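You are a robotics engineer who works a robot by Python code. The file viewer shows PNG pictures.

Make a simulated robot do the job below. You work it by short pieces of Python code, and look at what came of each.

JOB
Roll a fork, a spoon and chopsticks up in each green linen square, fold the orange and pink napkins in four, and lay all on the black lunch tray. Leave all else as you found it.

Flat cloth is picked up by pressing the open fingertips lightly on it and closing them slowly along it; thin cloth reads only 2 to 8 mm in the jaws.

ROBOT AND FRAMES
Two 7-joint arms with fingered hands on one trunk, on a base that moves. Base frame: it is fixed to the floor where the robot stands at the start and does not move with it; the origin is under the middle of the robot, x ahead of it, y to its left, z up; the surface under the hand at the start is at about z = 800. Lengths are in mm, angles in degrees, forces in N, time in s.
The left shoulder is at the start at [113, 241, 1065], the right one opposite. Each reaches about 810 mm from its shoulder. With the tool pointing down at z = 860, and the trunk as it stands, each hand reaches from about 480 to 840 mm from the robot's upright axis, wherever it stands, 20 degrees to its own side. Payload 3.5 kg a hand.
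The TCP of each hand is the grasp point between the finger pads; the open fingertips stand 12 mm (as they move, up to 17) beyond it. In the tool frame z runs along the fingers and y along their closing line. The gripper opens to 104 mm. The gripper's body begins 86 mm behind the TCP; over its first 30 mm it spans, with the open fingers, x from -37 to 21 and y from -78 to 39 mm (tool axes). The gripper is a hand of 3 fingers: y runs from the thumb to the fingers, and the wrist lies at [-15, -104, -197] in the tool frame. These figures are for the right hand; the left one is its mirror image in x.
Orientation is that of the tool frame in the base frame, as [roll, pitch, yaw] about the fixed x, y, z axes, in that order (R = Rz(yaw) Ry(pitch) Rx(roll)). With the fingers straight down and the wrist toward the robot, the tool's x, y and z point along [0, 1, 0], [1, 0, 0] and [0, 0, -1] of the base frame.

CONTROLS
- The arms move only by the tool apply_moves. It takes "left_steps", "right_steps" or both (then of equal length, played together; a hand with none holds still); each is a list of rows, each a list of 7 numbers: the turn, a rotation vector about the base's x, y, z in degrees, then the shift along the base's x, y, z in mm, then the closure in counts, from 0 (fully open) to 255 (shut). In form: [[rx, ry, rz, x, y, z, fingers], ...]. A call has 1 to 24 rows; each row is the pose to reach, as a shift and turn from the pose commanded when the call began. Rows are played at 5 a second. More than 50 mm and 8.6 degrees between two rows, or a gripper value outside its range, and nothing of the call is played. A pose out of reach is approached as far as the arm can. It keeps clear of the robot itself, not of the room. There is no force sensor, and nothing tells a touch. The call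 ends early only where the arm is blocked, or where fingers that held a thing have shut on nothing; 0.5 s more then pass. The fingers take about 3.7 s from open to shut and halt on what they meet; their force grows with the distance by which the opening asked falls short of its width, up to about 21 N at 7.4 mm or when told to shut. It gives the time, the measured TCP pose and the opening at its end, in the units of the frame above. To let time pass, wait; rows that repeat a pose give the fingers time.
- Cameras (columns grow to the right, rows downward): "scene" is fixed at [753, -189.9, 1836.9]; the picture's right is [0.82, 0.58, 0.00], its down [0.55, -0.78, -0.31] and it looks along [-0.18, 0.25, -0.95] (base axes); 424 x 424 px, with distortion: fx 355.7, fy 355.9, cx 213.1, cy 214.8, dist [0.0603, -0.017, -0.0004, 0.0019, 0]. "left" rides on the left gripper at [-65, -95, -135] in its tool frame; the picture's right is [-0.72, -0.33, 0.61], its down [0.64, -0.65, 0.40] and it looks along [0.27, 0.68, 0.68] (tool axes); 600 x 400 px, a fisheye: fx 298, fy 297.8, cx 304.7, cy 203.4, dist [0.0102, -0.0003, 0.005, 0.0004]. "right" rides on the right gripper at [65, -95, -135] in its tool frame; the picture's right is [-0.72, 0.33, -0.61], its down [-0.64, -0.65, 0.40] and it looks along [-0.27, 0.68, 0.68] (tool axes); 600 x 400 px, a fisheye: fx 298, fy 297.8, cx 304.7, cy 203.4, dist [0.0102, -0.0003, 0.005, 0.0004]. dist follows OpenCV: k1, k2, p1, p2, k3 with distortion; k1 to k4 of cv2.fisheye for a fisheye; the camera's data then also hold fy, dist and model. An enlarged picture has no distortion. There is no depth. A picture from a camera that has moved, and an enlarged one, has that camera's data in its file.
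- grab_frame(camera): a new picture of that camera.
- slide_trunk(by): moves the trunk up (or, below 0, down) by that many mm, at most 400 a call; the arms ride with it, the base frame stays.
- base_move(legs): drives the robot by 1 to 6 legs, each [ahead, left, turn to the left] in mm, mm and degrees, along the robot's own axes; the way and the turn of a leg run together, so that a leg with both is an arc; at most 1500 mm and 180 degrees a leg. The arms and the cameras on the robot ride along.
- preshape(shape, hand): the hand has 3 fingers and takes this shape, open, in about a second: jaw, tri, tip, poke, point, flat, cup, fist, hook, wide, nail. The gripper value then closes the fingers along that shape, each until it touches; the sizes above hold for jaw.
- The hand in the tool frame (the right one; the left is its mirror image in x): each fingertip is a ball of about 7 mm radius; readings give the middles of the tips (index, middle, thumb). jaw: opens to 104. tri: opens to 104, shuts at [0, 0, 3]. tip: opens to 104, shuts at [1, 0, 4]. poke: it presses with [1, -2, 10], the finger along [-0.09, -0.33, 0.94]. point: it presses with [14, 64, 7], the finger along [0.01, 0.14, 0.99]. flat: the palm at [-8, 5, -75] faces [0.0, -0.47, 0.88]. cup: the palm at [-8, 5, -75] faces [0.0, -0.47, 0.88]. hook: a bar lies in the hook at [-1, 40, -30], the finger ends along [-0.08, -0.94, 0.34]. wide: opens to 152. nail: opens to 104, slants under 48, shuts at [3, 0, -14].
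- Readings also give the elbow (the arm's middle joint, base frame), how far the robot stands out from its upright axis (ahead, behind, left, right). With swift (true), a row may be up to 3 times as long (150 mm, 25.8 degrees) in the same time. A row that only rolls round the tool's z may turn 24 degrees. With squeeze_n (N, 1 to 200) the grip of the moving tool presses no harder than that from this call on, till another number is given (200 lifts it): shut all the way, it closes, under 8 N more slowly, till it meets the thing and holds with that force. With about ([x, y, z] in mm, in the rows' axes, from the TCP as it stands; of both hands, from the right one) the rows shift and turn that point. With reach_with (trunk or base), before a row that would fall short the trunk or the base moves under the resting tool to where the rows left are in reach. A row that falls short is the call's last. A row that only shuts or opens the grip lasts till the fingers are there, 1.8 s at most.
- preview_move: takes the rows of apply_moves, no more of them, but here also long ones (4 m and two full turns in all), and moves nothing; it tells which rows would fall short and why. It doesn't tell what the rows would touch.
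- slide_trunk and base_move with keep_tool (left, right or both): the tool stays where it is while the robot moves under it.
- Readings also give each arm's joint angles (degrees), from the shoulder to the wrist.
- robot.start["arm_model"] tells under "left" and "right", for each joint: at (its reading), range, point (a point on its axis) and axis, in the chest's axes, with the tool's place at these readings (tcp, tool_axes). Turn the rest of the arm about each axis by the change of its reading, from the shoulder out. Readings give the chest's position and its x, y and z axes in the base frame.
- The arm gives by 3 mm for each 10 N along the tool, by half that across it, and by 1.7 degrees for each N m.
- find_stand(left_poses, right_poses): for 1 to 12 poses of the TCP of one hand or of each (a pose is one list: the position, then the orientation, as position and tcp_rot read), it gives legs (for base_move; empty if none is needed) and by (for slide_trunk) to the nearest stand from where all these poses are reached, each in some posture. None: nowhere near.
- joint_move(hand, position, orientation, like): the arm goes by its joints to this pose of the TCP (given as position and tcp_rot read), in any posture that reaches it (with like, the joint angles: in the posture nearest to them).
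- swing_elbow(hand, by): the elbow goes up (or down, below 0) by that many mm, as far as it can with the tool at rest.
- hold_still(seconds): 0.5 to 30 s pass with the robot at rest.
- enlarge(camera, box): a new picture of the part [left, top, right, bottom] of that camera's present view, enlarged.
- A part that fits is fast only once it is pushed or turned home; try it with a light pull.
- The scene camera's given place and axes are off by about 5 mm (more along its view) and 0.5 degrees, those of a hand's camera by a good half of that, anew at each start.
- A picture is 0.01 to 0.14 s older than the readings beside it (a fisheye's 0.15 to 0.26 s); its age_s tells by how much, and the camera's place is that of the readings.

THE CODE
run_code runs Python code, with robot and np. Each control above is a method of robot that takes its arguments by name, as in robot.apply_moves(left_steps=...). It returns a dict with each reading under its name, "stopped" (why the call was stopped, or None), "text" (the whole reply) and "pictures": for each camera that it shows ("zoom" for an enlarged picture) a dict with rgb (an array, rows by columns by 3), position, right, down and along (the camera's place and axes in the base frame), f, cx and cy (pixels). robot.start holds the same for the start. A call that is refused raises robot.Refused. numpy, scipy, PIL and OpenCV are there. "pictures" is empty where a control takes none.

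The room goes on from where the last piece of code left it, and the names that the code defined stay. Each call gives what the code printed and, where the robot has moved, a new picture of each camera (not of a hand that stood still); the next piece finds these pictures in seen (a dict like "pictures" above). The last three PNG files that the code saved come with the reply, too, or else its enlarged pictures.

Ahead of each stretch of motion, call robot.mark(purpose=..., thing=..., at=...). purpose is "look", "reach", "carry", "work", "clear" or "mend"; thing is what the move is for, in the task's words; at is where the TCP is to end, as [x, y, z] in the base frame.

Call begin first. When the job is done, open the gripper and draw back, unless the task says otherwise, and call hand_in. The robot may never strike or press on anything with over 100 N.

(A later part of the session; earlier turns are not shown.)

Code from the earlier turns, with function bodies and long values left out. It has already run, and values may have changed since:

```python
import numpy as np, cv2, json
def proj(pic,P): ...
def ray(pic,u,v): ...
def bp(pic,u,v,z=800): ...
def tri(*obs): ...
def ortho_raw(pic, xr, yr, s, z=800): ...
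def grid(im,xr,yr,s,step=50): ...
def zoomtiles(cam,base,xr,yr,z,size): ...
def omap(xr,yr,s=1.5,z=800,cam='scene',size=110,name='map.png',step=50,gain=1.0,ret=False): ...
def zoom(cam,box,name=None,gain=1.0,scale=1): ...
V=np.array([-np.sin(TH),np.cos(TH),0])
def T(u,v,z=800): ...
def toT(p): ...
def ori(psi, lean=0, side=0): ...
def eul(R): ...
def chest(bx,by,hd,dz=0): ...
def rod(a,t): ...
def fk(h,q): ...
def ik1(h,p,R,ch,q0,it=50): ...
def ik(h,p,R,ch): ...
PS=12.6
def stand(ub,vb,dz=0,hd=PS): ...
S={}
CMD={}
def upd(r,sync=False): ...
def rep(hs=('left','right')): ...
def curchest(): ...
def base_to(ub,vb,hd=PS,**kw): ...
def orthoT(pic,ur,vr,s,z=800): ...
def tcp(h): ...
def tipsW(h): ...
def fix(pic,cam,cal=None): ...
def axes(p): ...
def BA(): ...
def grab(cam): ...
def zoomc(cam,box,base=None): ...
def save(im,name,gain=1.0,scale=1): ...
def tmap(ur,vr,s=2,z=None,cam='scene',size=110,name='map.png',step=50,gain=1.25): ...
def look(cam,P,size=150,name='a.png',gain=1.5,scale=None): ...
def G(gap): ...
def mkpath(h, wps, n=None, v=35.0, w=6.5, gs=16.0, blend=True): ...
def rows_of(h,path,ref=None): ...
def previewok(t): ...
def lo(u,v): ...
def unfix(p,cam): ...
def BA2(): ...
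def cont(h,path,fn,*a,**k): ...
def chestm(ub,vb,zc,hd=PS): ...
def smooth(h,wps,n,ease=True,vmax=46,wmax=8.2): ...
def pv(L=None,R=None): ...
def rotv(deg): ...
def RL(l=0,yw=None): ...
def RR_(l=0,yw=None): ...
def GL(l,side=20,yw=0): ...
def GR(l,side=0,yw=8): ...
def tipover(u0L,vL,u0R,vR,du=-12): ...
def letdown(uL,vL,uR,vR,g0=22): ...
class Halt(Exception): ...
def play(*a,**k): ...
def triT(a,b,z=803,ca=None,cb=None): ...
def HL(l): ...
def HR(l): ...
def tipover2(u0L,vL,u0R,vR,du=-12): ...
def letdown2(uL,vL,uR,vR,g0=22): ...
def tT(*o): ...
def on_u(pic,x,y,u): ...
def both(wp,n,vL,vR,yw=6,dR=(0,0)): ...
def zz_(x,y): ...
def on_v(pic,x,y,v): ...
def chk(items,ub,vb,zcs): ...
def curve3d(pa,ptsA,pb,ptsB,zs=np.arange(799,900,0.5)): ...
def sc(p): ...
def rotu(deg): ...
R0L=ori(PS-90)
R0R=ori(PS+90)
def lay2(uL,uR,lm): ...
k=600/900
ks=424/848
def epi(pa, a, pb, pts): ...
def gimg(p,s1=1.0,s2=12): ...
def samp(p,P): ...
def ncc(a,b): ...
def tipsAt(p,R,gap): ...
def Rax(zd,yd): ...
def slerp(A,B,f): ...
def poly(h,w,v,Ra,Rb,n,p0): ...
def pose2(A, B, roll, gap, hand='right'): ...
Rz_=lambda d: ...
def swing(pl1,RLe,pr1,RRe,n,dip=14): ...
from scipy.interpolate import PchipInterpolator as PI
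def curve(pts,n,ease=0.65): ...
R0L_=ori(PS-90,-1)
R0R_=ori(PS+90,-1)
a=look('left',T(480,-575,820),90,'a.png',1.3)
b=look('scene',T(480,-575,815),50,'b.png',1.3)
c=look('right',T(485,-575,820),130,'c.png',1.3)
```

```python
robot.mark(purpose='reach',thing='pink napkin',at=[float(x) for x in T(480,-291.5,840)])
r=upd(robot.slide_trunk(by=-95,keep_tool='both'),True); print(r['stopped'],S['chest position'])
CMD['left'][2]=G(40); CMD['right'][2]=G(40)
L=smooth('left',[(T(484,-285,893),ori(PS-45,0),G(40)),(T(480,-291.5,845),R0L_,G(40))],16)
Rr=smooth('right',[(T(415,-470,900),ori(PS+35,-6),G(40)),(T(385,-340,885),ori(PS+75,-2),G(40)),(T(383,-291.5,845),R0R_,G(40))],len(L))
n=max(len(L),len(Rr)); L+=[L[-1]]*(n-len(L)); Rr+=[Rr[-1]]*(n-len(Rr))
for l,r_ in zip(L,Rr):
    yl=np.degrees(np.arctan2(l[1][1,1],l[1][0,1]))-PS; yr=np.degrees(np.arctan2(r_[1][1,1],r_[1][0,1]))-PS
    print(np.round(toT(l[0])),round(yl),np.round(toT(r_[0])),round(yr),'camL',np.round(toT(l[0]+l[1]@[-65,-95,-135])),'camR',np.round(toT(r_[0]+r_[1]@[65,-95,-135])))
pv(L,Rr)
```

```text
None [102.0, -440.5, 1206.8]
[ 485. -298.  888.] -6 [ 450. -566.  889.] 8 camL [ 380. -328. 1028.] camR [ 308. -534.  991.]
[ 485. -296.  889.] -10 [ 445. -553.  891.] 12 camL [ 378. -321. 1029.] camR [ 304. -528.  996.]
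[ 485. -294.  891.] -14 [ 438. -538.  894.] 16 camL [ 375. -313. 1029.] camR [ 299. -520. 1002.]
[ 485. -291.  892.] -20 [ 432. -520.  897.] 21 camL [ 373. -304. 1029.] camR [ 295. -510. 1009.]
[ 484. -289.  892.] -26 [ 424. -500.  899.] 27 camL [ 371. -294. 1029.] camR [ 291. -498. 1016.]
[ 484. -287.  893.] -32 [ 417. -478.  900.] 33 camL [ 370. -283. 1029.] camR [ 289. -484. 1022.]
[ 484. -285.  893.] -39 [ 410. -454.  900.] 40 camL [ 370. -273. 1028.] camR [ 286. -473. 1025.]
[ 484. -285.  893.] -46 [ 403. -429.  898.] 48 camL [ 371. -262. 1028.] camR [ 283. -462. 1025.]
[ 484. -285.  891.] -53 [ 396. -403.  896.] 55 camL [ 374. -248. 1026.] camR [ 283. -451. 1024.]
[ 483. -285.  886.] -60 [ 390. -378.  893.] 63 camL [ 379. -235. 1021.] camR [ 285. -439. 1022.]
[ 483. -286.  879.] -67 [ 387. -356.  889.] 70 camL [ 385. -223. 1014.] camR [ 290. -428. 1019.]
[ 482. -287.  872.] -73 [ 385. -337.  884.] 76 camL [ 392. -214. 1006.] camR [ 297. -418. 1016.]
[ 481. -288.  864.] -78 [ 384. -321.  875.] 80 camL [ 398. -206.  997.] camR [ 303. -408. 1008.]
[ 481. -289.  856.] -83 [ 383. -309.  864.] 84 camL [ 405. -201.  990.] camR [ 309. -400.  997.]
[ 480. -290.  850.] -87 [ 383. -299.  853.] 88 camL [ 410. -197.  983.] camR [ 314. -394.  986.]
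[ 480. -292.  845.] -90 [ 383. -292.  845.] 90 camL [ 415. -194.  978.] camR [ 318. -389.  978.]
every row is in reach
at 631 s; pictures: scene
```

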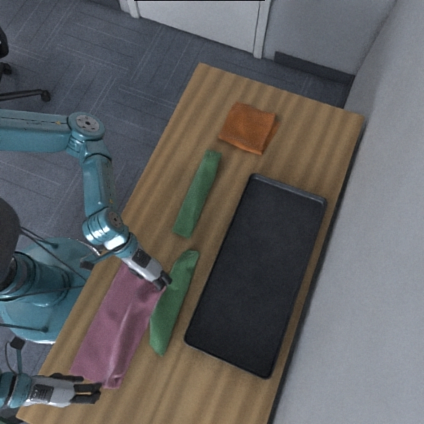

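```python
play(L,Rr); 
a=tmap((345,540),(-380,-220),4.2,z=803,cam='left',size=220,name='a.png',step=20,gain=1.2)
b=tmap((345,540),(-380,-220),4.2,z=803,cam='right',size=220,name='b.png',step=20,gain=1.2)
print(tipsW('left'),tipsW('right'))
```

```text
left T [ 479.4 -291.7  844. ] err [-0.6 -0.2 -1. ] rot err 0.2 gap 41.0 g 157 tips [[-6.3, 27.9, 3.9], [10.6, 27.1, 4.2], [0.3, -28.1, 2.9]] q [60, 34, -56, 74, 92, -72, -65] elb [ 242.  -63. 1053.]
right T [ 383.3 -291.1  844.3] err [ 0.3  0.4 -0.7] rot err 0.3 gap 38.9 g 157 tips [[5.6, 26.9, 3.8], [-10.7, 27.5, 4.1], [-0.7, -26.9, 3.3]] q [60, -4, -70, 72, 64, -62, -27] elb [ 267. -647. 1028.]
t 634.6 stopped None
[[ 531.49881769 -208.77742266  840.69614947]
 [ 547.81033001 -204.28802152  840.34996576]
 [ 525.62374986 -152.68812303  840.51163573]] [[ 426.16318499 -175.43730341  841.0641845 ]
 [ 441.92382759 -171.23497501  840.77681574]
 [ 444.22564087 -226.50328812  840.43737265]]
at 635 s; pictures: scene, right, left, a.png, b.png
```

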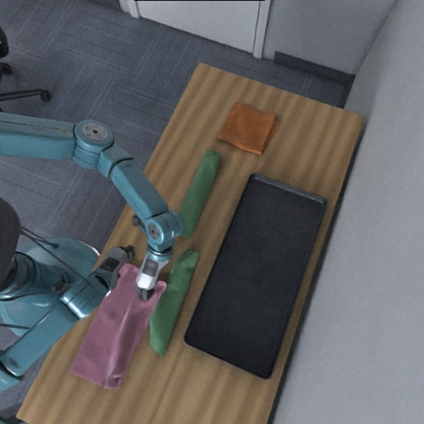

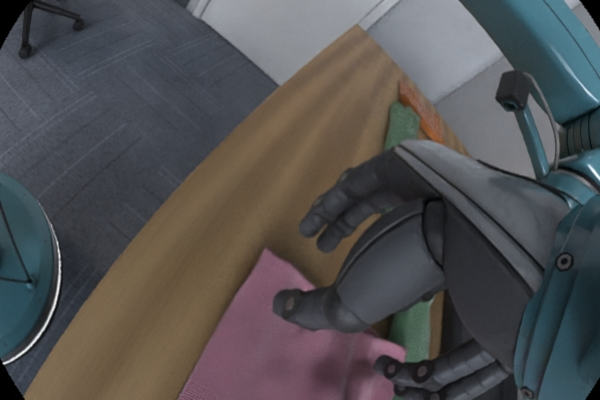

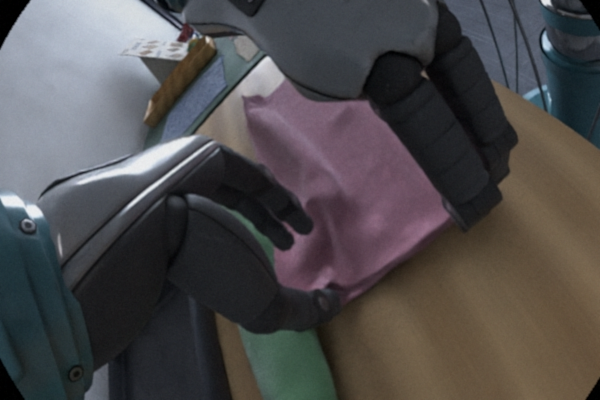

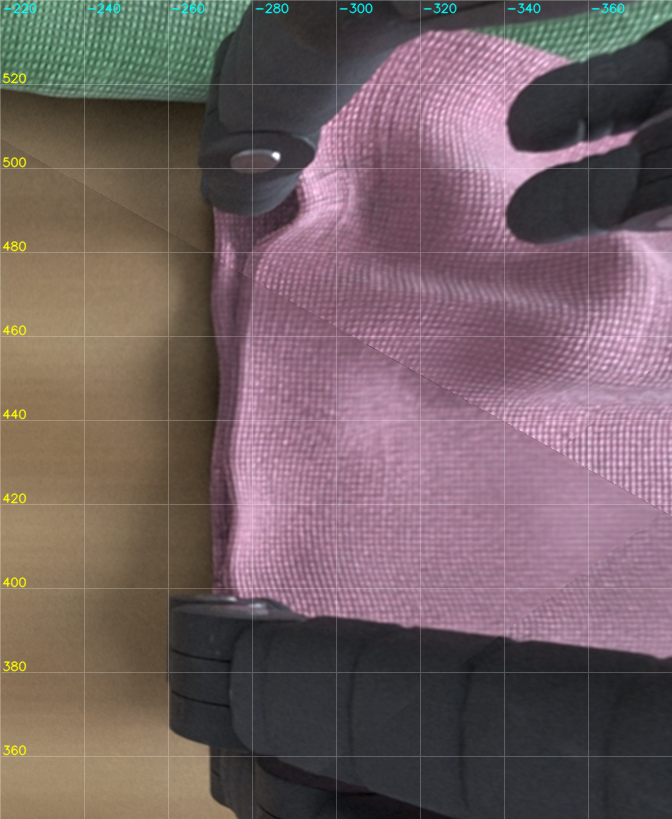

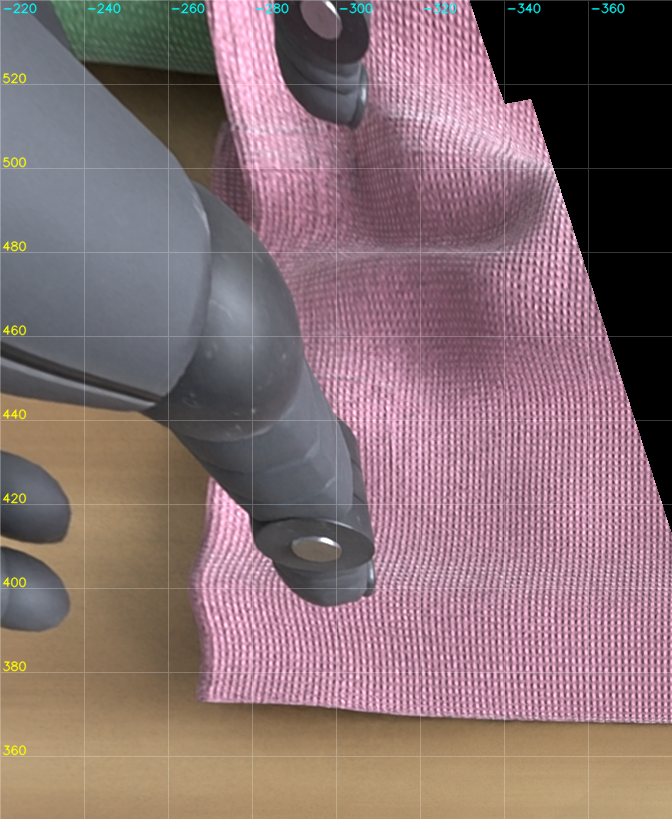

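```python
L=mkpath('left',[(T(486,-289,818),None,None,2),(T(486,-289,809.5),None,None,2),(None,None,G(14),8)])
Rr=mkpath('right',[(T(386,-289,818),None,None,2),(T(386,-289,809.5),None,None,2),(None,None,G(14),8)])
robot.mark(purpose='reach',thing='pink napkin',at=[float(x) for x in L[-1][0]])
try: play(L,Rr,squeeze_n=18)
except Halt: print('halt')
a=look('left',T(470,-285,812),200,'a.png',1.5)
b=look('right',T(400,-285,812),200,'b.png',1.5)
c=look('scene',T(440,-300,812),70,'c.png',1.3)
```

```text
left T [ 486.2 -290.2  811.9] err [ 0.2 -1.2  2.4] rot err 0.4 gap 10.1 g 221 tips [[-6.4, 8.2, 3.0], [11.6, 12.3, 2.9], [-0.3, -6.7, 1.3]] q [58, 31, -57, 66, 92, -70, -71] elb [ 244.  -77. 1043.]
right T [ 386.  -288.2  810.9] err [0.  0.8 1.4] rot err 0.3 gap 11.5 g 221 tips [[5.6, 10.7, 2.8], [-11.8, 12.3, 2.7], [1.7, -5.6, 0.6]] q [64, -4, -81, 66, 73, -51, -29] elb [ 277. -644. 1042.]
t 638.8 stopped None
at 639 s; pictures: scene, right, left, a.png, b.png, c.png
```

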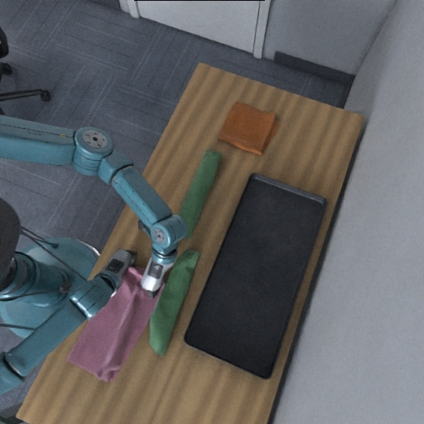

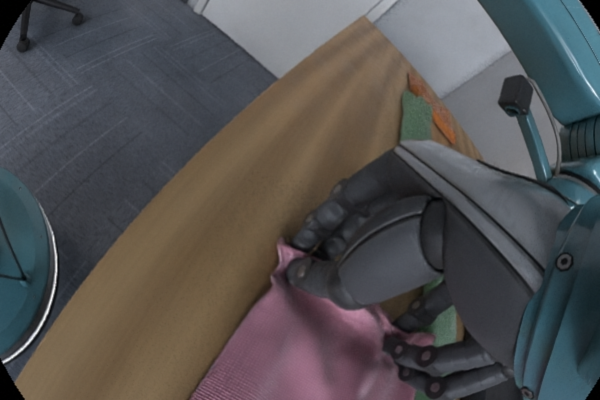

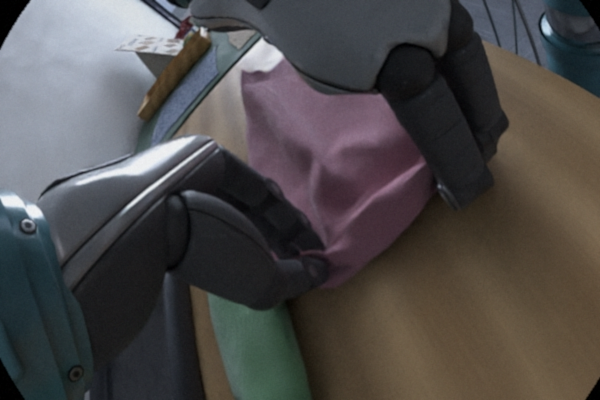

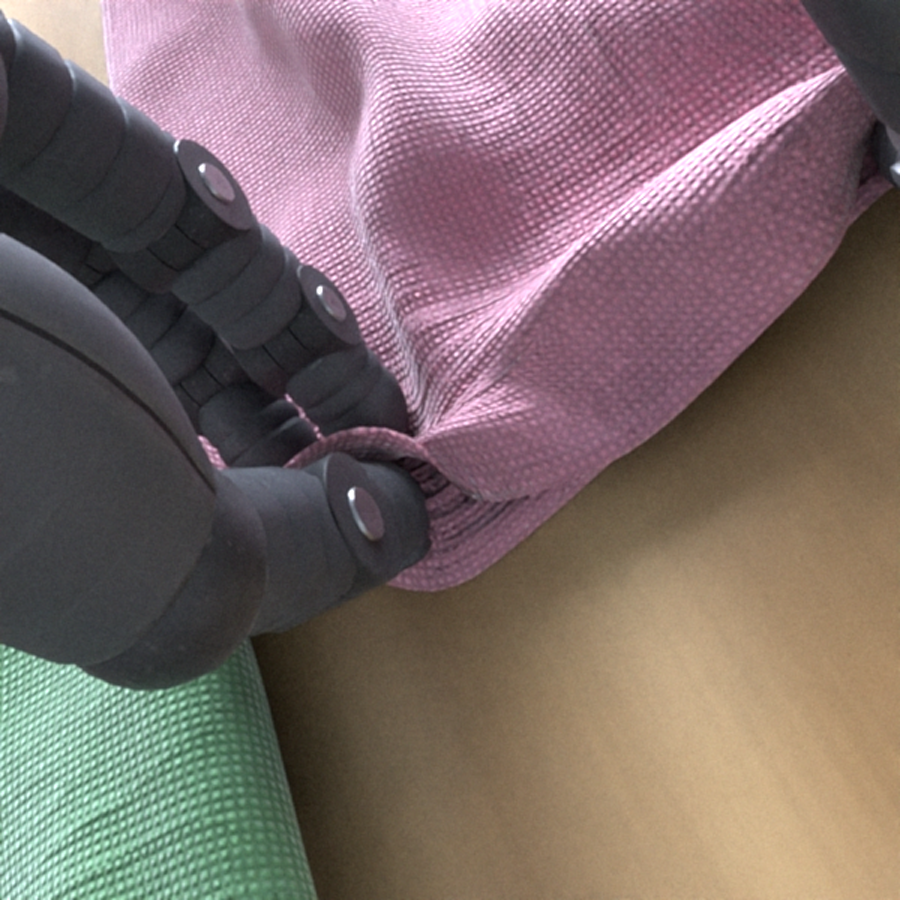

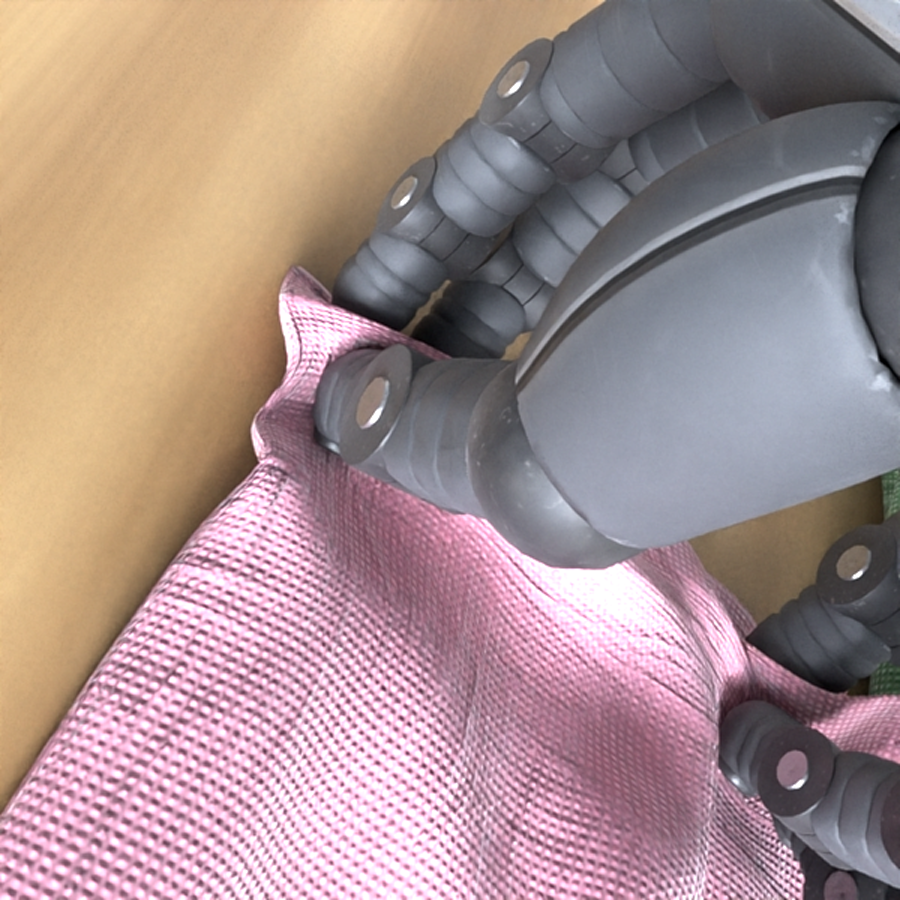

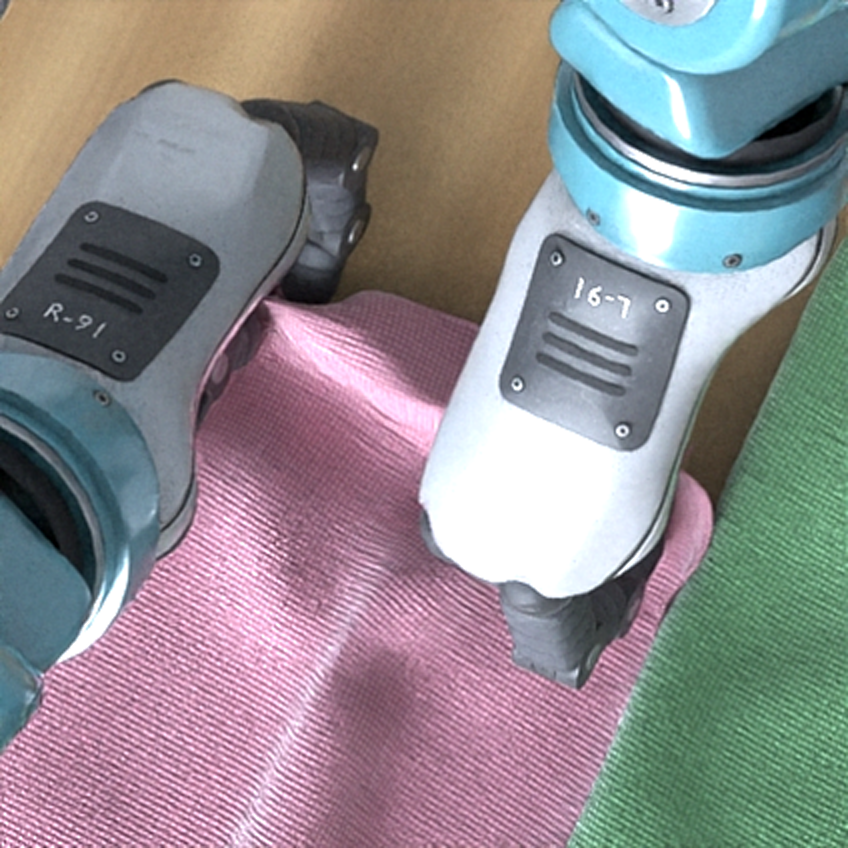

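```python
L=mkpath('left',[(None,None,255,4),(T(486,-292,825),None,255,2),(T(485,-302,858),None,255,3)])
Rr=mkpath('right',[(None,None,255,4),(T(386,-292,825),None,255,2),(T(386,-302,858),None,255,3)])
robot.mark(purpose='work',thing='pink napkin',at=[float(x) for x in L[-1][0]])
try: play(L,Rr,squeeze_n=18)
except Halt: print('halt')
a=look('left',T(460,-300,835),260,'a.png',1.5)
b=look('right',T(420,-300,835),260,'b.png',1.3)
c=look('scene',T(440,-330,812),100,'c.png',1.3)
```

```text
left T [ 485.1 -302.4  857.5] err [ 0.1 -0.4 -0.5] rot err 0.3 gap 4.0 g 255 tips [[-4.7, 8.3, 4.7], [10.4, 7.0, 1.7], [-1.4, -6.2, 2.6]] q [61, 32, -56, 73, 91, -73, -63] elb [ 249.  -70. 1057.]
right T [ 386.3 -301.6  857.4] err [ 0.3  0.4 -0.6] rot err 0.2 gap 5.0 g 255 tips [[5.7, 8.8, 3.0], [-11.4, 6.1, 2.7], [0.4, -3.1, 0.8]] q [70, 1, -82, 75, 75, -53, -22] elb [ 295. -669. 1069.]
t 642.0 stopped None
at 642 s; pictures: scene, right, left, a.png, b.png, c.png
```

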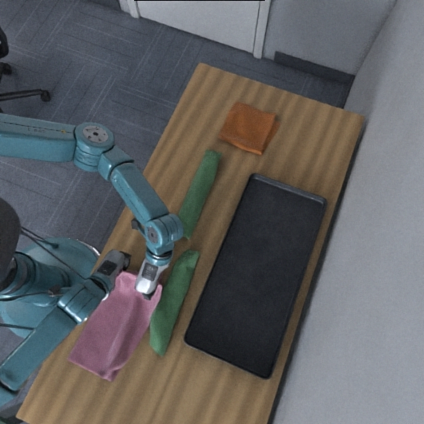

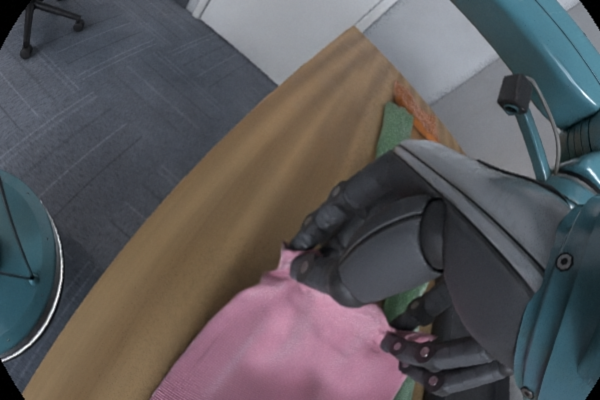

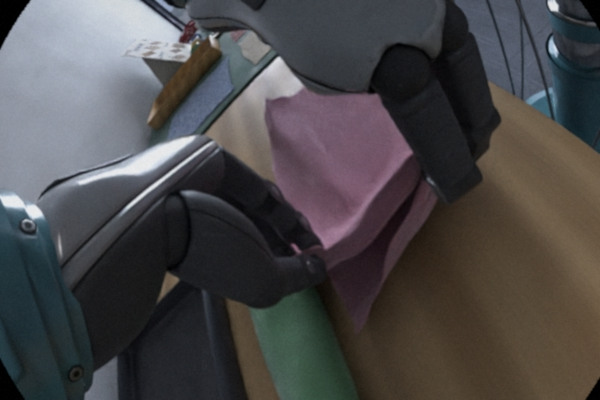

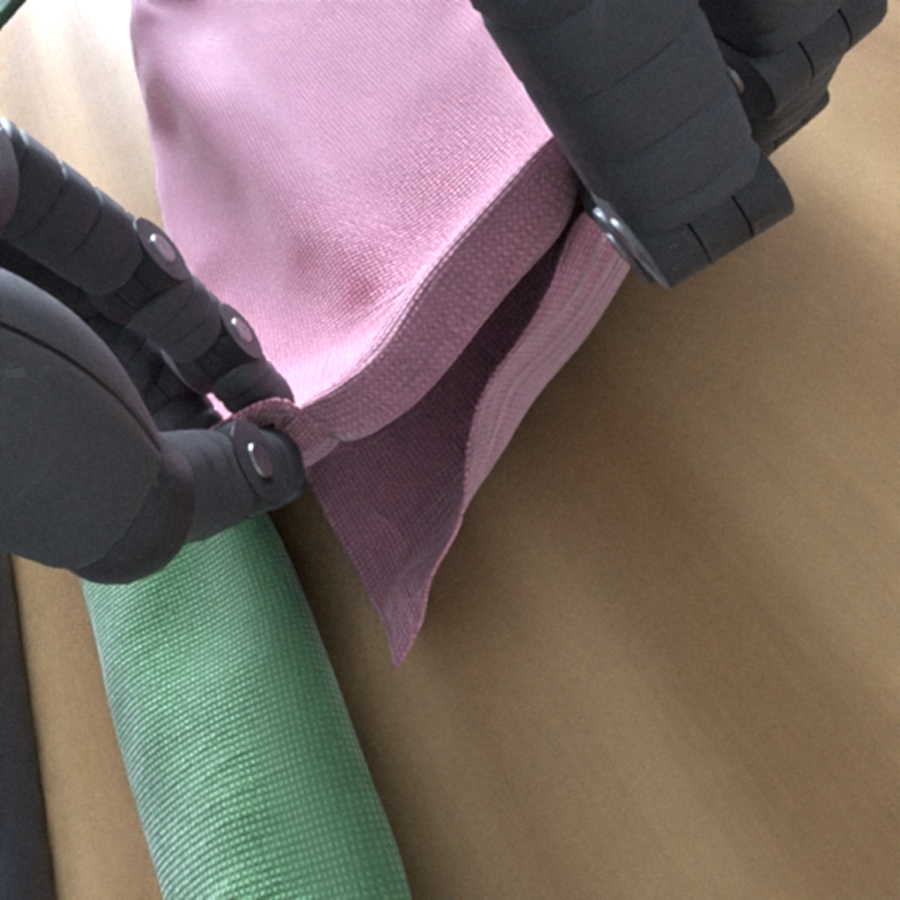

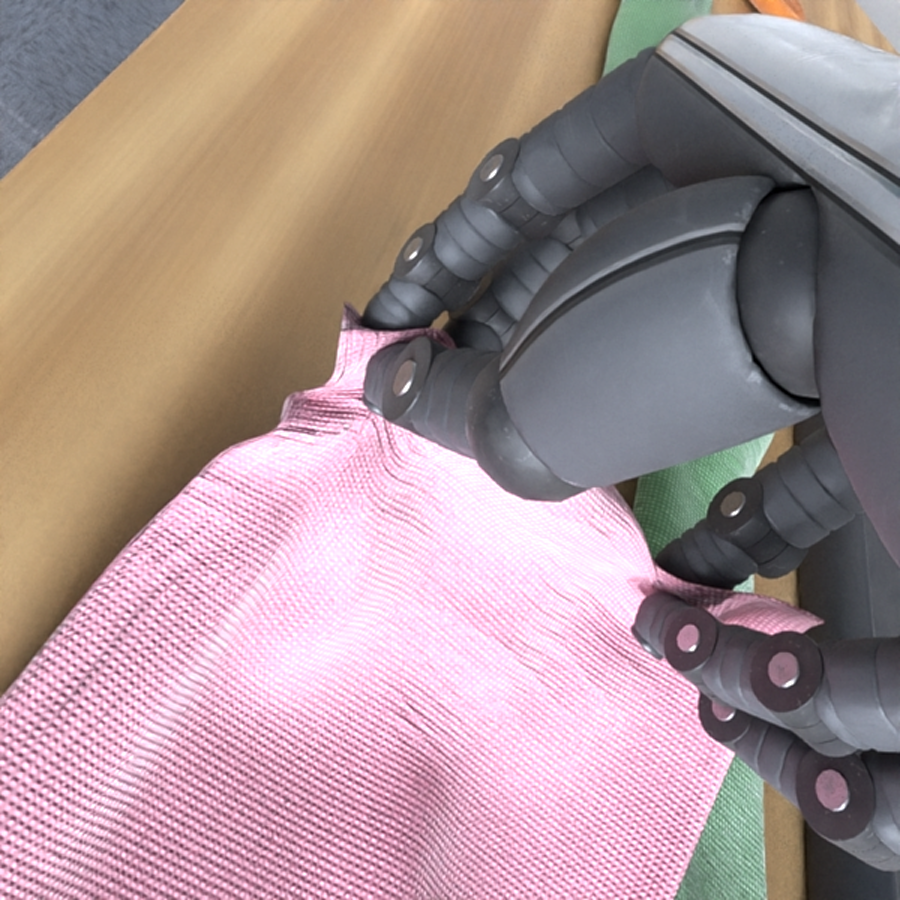

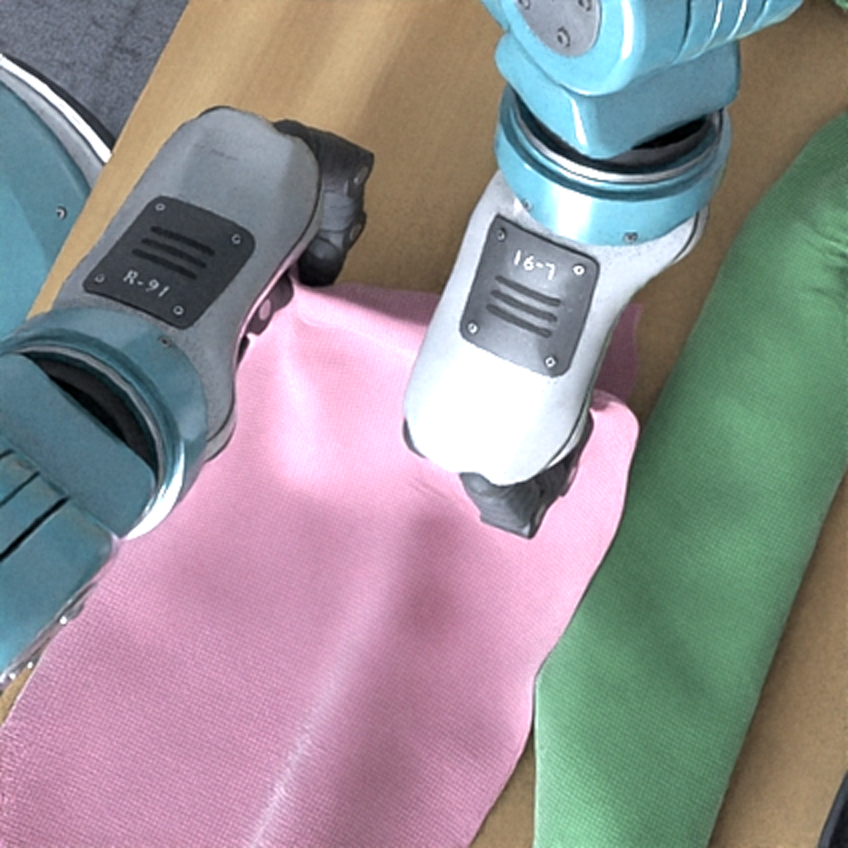

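```python
print('corner',tT((a,397*k,667*k),(c,641*ks,303*ks)))
for px in [(397,667),(425,600),(460,520),(510,430),(570,350),(628,265),(465,490),(480,400),(540,300),(320,490)]:
    print(px,[np.round(toT(bp(a,px[0]*k,px[1]*k,z))[:2]).tolist() for z in (803,815,830,845)])
tmap((330,560),(-620,-220),2.4,z=803,cam='scene',size=100,name='map.png',step=20,gain=1.1)
```

```text
corner (array([ 491.8, -260.7,  817.2]), [2.7, 2.7])
(397, 667) [[499.0, -263.0], [494.0, -259.0], [488.0, -254.0], [481.0, -249.0]]
(425, 600) [[486.0, -272.0], [481.0, -268.0], [476.0, -262.0], [471.0, -256.0]]
(460, 520) [[469.0, -283.0], [465.0, -278.0], [461.0, -271.0], [457.0, -264.0]]
(510, 430) [[447.0, -294.0], [445.0, -288.0], [443.0, -280.0], [440.0, -273.0]]
(570, 350) [[424.0, -302.0], [424.0, -295.0], [423.0, -287.0], [423.0, -279.0]]
(628, 265) [[401.0, -310.0], [402.0, -303.0], [403.0, -294.0], [405.0, -285.0]]
(465, 490) [[464.0, -288.0], [461.0, -283.0], [457.0, -276.0], [454.0, -268.0]]
(480, 400) [[448.0, -305.0], [447.0, -298.0], [444.0, -290.0], [442.0, -281.0]]
(540, 300) [[422.0, -318.0], [421.0, -310.0], [421.0, -300.0], [421.0, -291.0]]
(320, 490) [[498.0, -312.0], [493.0, -305.0], [487.0, -296.0], [480.0, -287.0]]
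at 642 s; pictures: map.png
```

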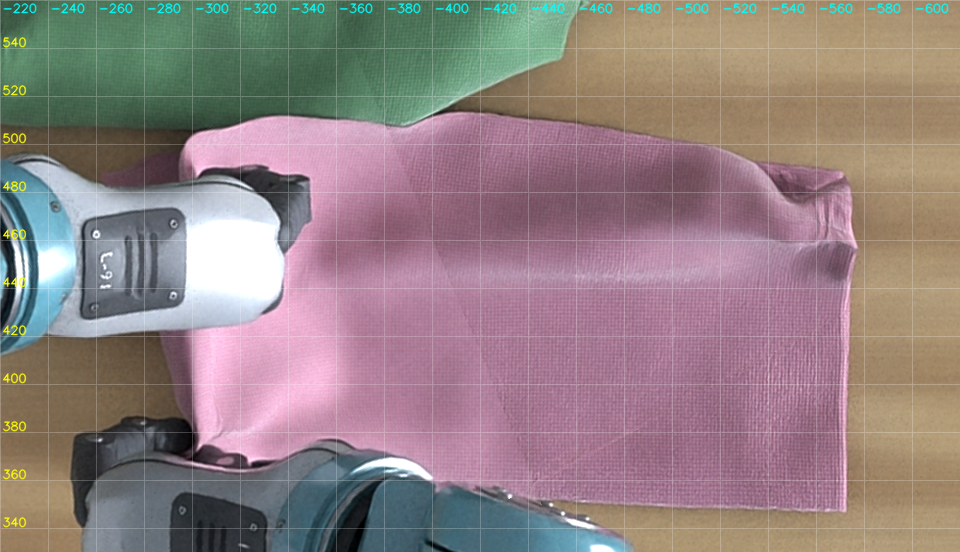

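```python
RLs=ori(PS-90,-18)
L=mkpath('left',[(T(481,-286,830),None,255,3),(T(481,-282,830),None,G(16),3),(T(480,-272,840),None,G(32),3)])
L=cont('left',L,smooth,[(T(474,-250,862),ori(PS-90,-8),G(44)),(T(460,-222,856),RLs,G(54))],6)
Rr=mkpath('right',[(T(386,-298,850),None,255,3),(None,None,255,6)])
Rr=cont('right',Rr,smooth,[(T(388,-308,885),None,255)],len(L)-len(Rr))
robot.mark(purpose='mend',thing='pink napkin',at=[float(x) for x in L[-1][0]])
pv(L,Rr)
try: play(L,Rr)
except Halt: print('halt')
a=look('left',T(450,-280,835),260,'a.png',1.6)
b=look('right',T(450,-300,835),260,'b.png',1.2)
c=look('scene',T(440,-300,830),80,'c.png',1.2)
```

```text
every row is in reach
left T [ 459.9 -222.   855.6] err [-0.1  0.  -0.4] rot err 0.3 gap 52.9 g 123 tips [[-6.0, 34.1, 4.5], [10.4, 34.7, 4.8], [-0.3, -34.4, 3.6]] q [51, 43, -45, 68, 112, -77, -85] elb [ 200.  -21. 1046.]
right T [ 387.9 -308.   884.5] err [-0.1 -0.  -0.5] rot err 0.2 gap 5.0 g 255 tips [[5.7, 8.8, 3.0], [-11.4, 6.1, 2.7], [0.4, -3.1, 0.8]] q [73, 2, -81, 79, 76, -56, -20] elb [ 301. -677. 1080.]
t 646.0 stopped None
at 646 s; pictures: scene, right, left, a.png, b.png, c.png
```

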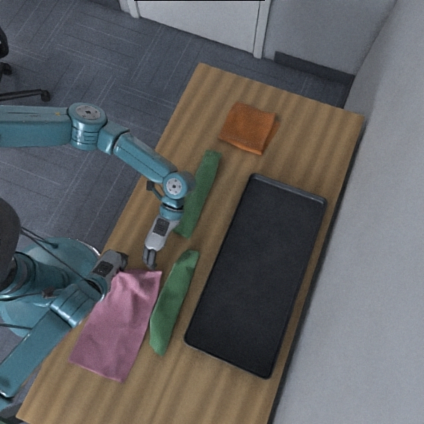

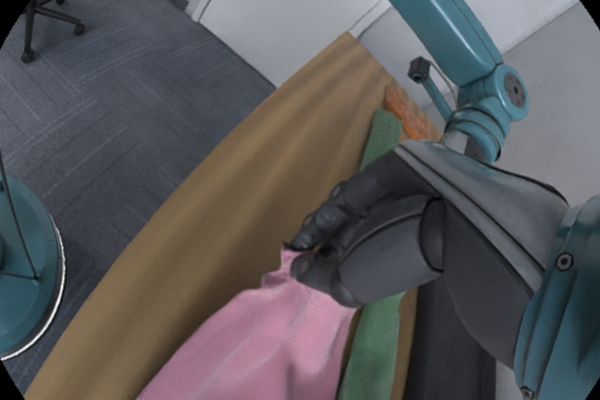

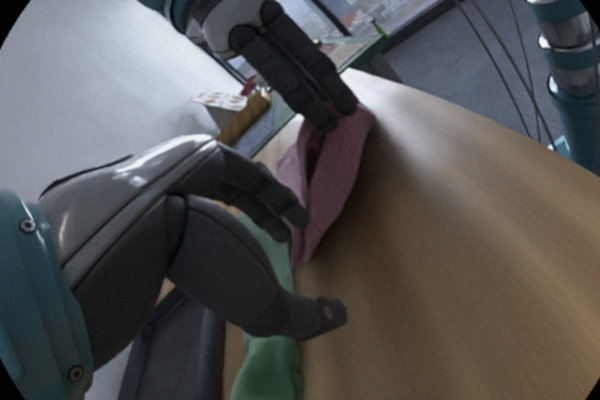

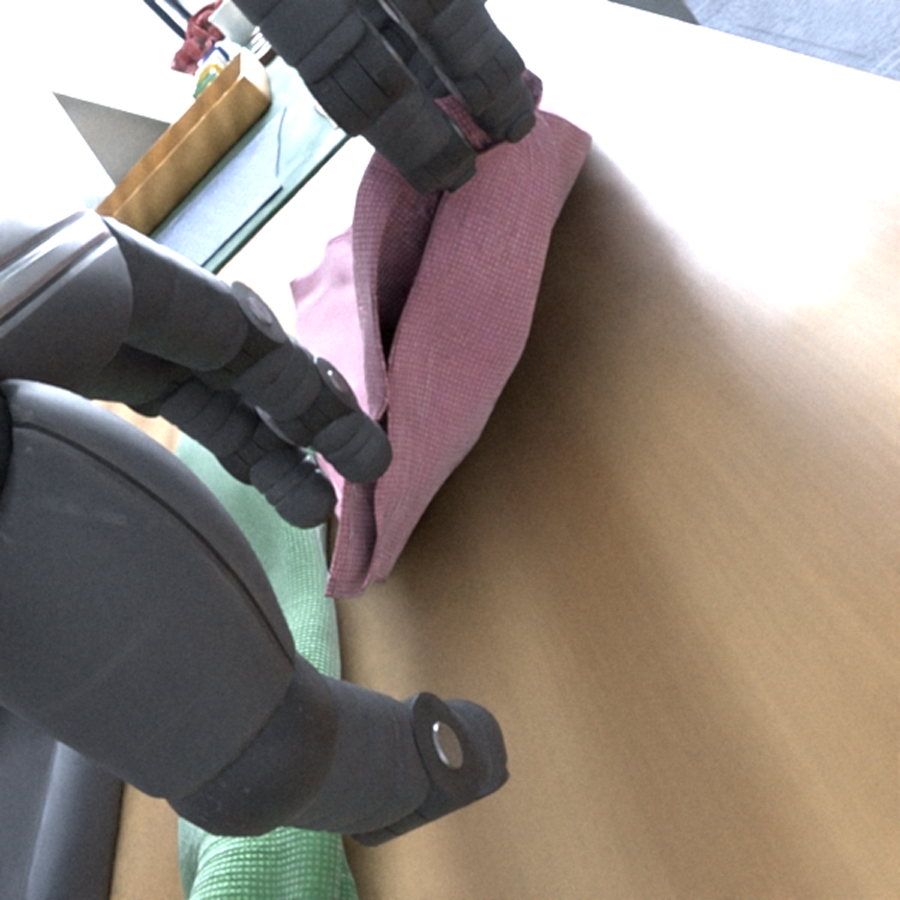

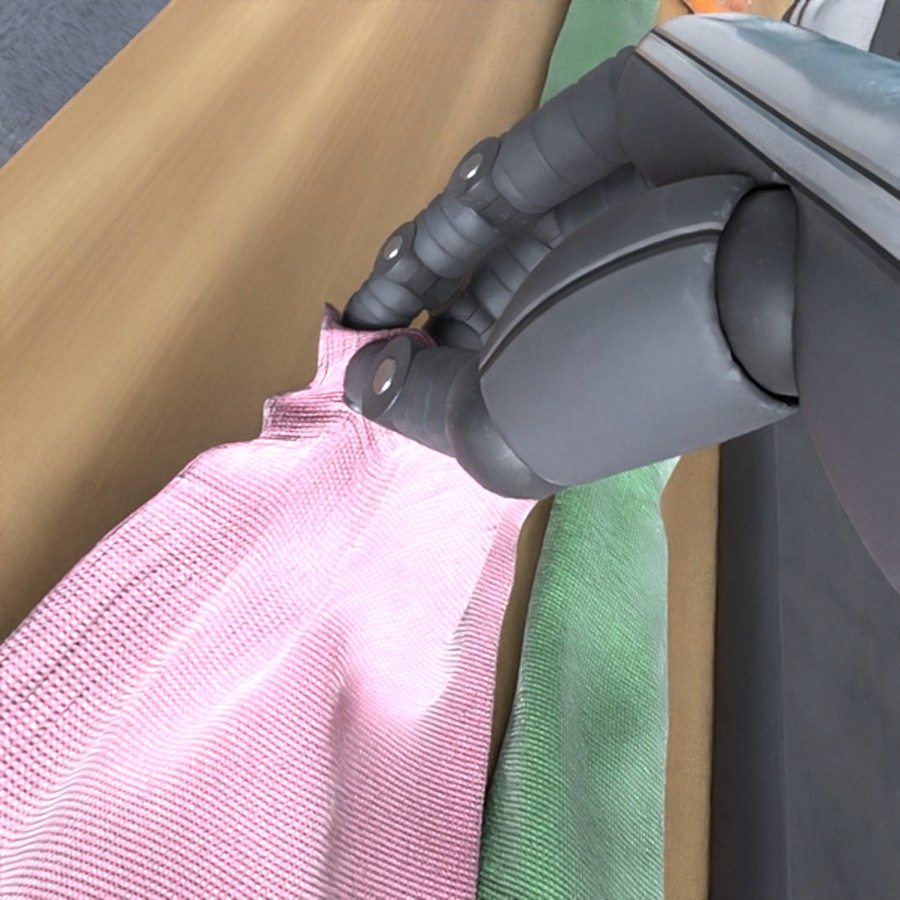

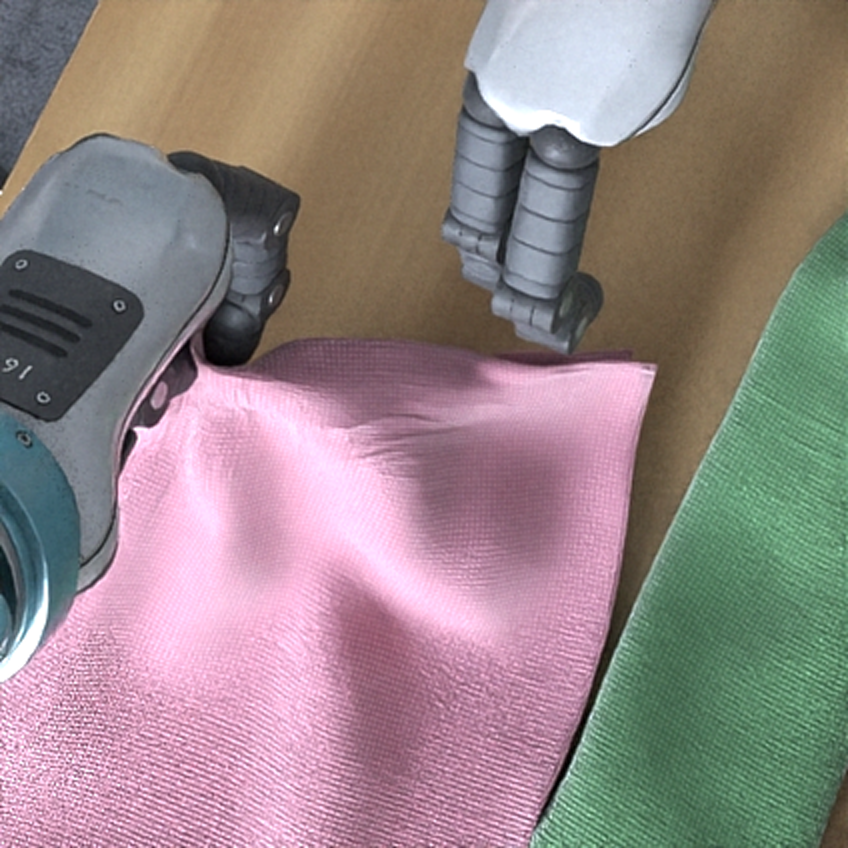

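```python
print('top corner',tT((a,327*k,596*k),(c,657*ks,365*ks)))
print('bot corner',tT((a,366*k,588*k),(c,632*ks,352*ks)))
def epi2(pa,a_,sa,pb,pts,sb):
    best=None
    for p0,p1 in zip(pts[:-1],pts[1:]):
        for f in np.linspace(0,1,25):
            q=np.array(p0)*(1-f)+np.array(p1)*f
            P,e=tT((pa,a_[0]*sa,a_[1]*sa),(pb,q[0]*sb,q[1]*sb))
            if best is None or e[0]<best[1]: best=(P,e[0],np.round(q))
    return best
topE=[(657,365),(560,365),(500,360),(440,345),(380,338),(310,340),(255,362)]
botE=[(632,352),(560,352),(495,356),(440,352),(380,352),(310,360),(240,370)]
for p in [(340,520),(375,420),(386,385),(378,300),(358,230),(372,165)]: print('top',p,epi2(a,p,k,c,topE,ks))
for p in [(377,540),(375,490),(388,420),(392,340),(415,270),(440,200)]: print('bot',p,epi2(a,p,k,c,botE,ks))
for p in [(395,565),(440,485),(480,430),(525,340),(550,230)]: print('liftoff',p,np.round(toT(bp(a,p[0]*k,p[1]*k,802))))
tmap((330,560),(-620,-220),2.4,z=803,cam='scene',size=100,name='map.png',step=20,gain=1.1)
```

```text
top corner (array([ 492. , -260.6,  832.5]), [2.1, 2.1])
bot corner (array([ 483.2, -259.7,  827.4]), [2.0, 2.0])
top (340, 520) (array([ 478.4, -268.3,  842. ]), 0.2, array([600., 365.]))
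top (375, 420) (array([ 455.2, -278.2,  851.9]), 0.1, array([500., 360.]))
top (386, 385) (array([ 446.8, -279.9,  856.4]), 0.1, array([465., 351.]))
top (378, 300) (array([ 433.4, -285.2,  872.7]), 0.1, array([398., 340.]))
top (358, 230) (array([ 425.5, -290.7,  887.3]), 0.1, array([348., 339.]))
top (372, 165) (array([ 413.1, -300.6,  893.7]), 0.1, array([280., 352.]))
bot (377, 540) (array([ 475. , -264.3,  832.5]), 0.1, array([602., 352.]))
bot (375, 490) (array([ 466.5, -269.3,  841.3]), 0.1, array([560., 352.]))
bot (388, 420) (array([ 452.6, -277.7,  849.8]), 0.0, array([493., 356.]))
bot (392, 340) (array([ 438.2, -284.7,  862.4]), 0.0, array([422., 352.]))
bot (415, 270) (array([ 422.9, -293.1,  868.8]), 0.1, array([351., 355.]))
bot (440, 200) (array([ 407.3, -303.1,  874.1]), 0.2, array([275., 365.]))
liftoff (395, 565) [ 491. -293.  802.]
liftoff (440, 485) [ 468. -311.  802.]
liftoff (480, 430) [ 448. -321.  802.]
liftoff (525, 340) [ 421. -346.  802.]
liftoff (550, 230) [ 391. -396.  802.]
at 646 s; pictures: map.png
```

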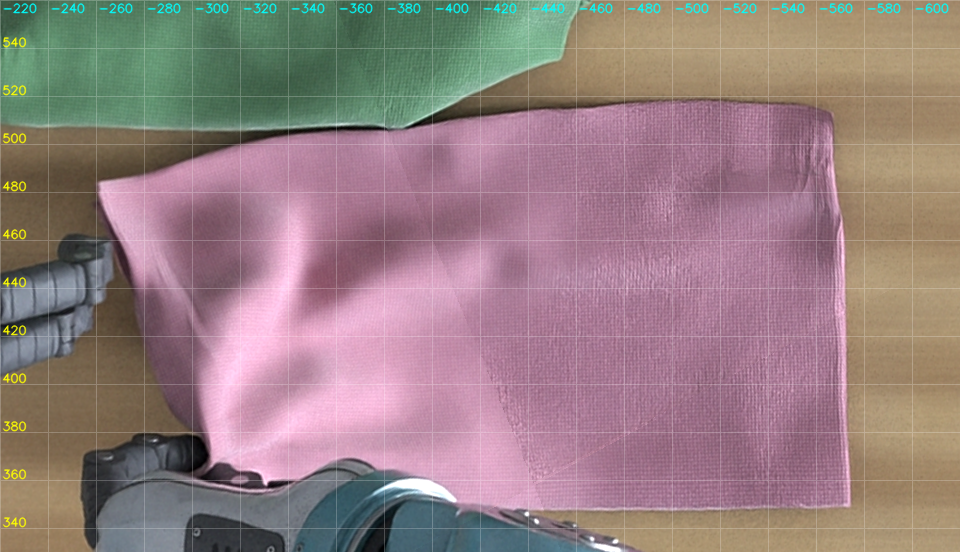

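```python
RLs=ori(PS-90,-20)
L=smooth('left',[(T(466,-256,866),RLs,G(40)),(T(467,-272,858),RLs,G(34)),(T(467,-284,832),RLs,G(30))],8)
L=cont('left',L,mkpath,[(None,None,255,6)])
robot.mark(purpose='reach',thing='pink napkin',at=[float(x) for x in L[-1][0]])
try: play(L,None,squeeze_n=18)
except Halt: print('halt')
a=look('left',T(460,-285,835),220,'a.png',1.6)
c=look('scene',T(440,-300,830),80,'c.png',1.2)
```

```text
left T [ 466.9 -284.1  831. ] err [-0.1 -0.1 -1. ] rot err 0.2 gap 9.4 g 255 tips [[-5.2, 9.9, 3.1], [10.8, 7.9, 2.1], [-1.9, -1.6, 0.0]] q [51, 36, -48, 66, 110, -71, -85] elb [ 214.  -53. 1028.]
t 649.3 stopped None
at 650 s; pictures: scene, left, a.png, c.png
```

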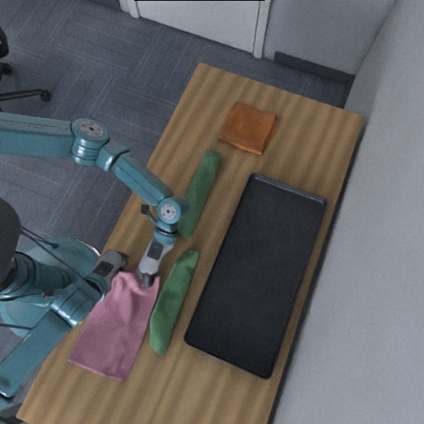

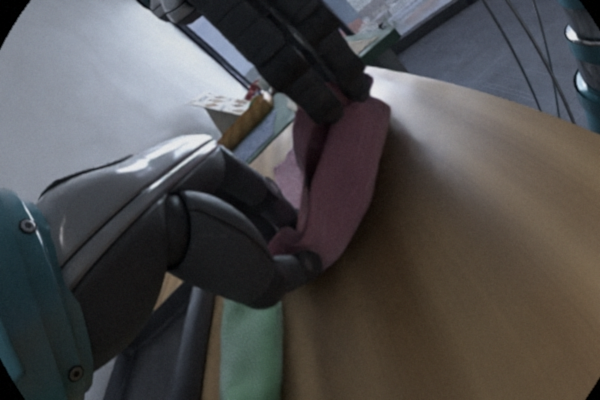

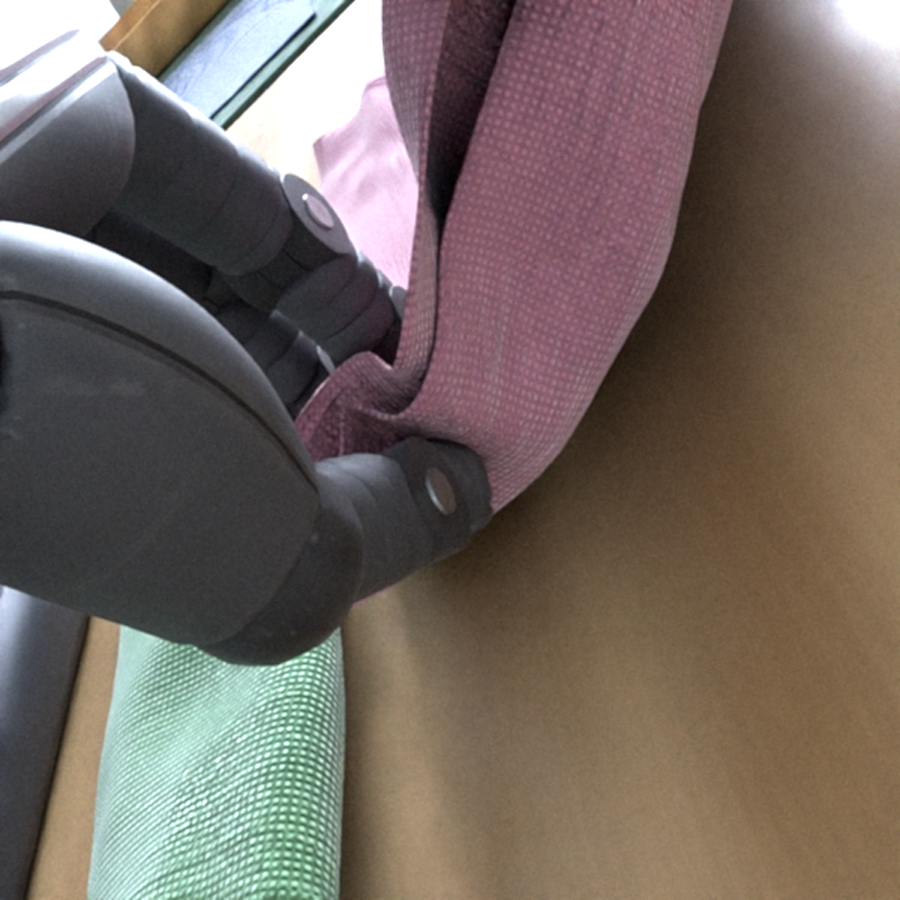

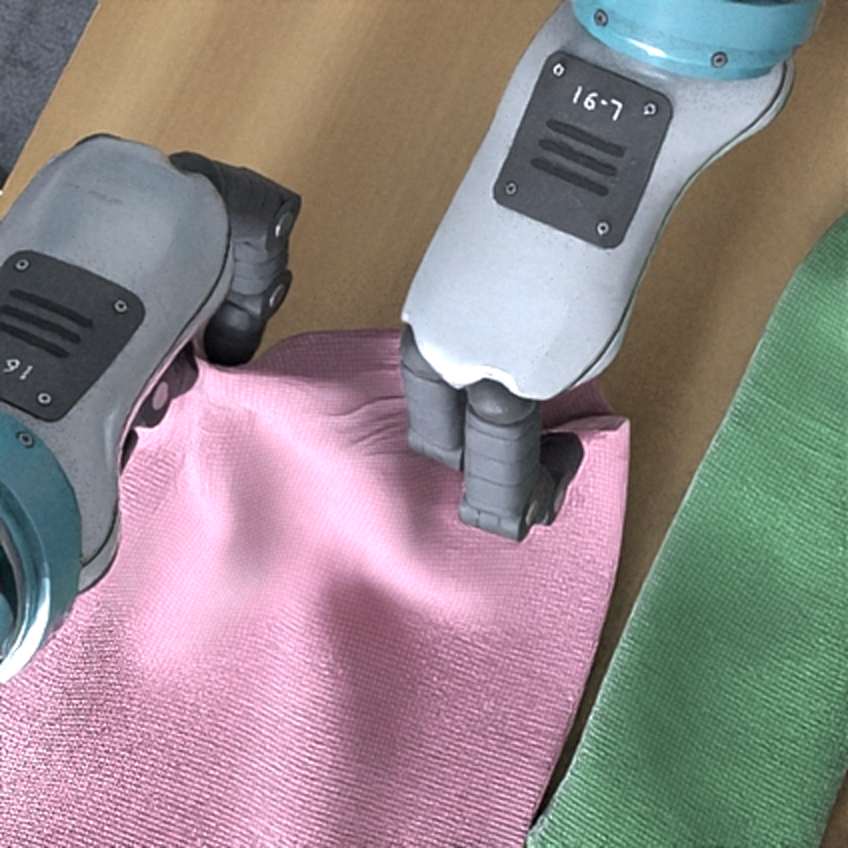

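```python
BL=ori(PS-90,0); BR=ori(PS+90,0)
wl=[(471,-312,883,-14),(474,-368,925,-6),(473,-430,932,2),(472,-490,905,10),(470,-530,862,16)]
wr=[(381,-320,892,0),(373,-372,922,3),(370,-430,927,8),(369,-490,902,14),(368,-528,862,20)]
def arc(h,w,B,n):
    p0=toT(CMD[h][0]); zt=CMD[h][1][:,2]; l0=np.degrees(np.arctan2(zt@V,-zt[2]))
    pts=np.array([[*p0,l0]]+[list(x) for x in w],float); s=np.array([0,0.19,0.41,0.61,0.81,1.0]); f=PI(s,pts)
    t=np.arange(1,n+1)/n; t=0.35*t+0.65*t*t*(3-2*t)
    return [[T(*q[:3]),rotu(q[3])@B,255] for q in f(t)]
L=arc('left',wl,BL,15); Rr=arc('right',wr,BR,15)
print([round(float(np.linalg.norm(l[0]-r_[0]))) for l,r_ in zip(L,Rr)])
pv(L+[[T(470,-548,830),rotu(20)@BL,255]],Rr+[[T(368,-546,830),rotu(22)@BR,255]])
```

```text
[94, 91, 90, 91, 96, 100, 102, 103, 103, 103, 103, 103, 103, 102, 102]
every row is in reach
at 650 s; pictures: scene
```

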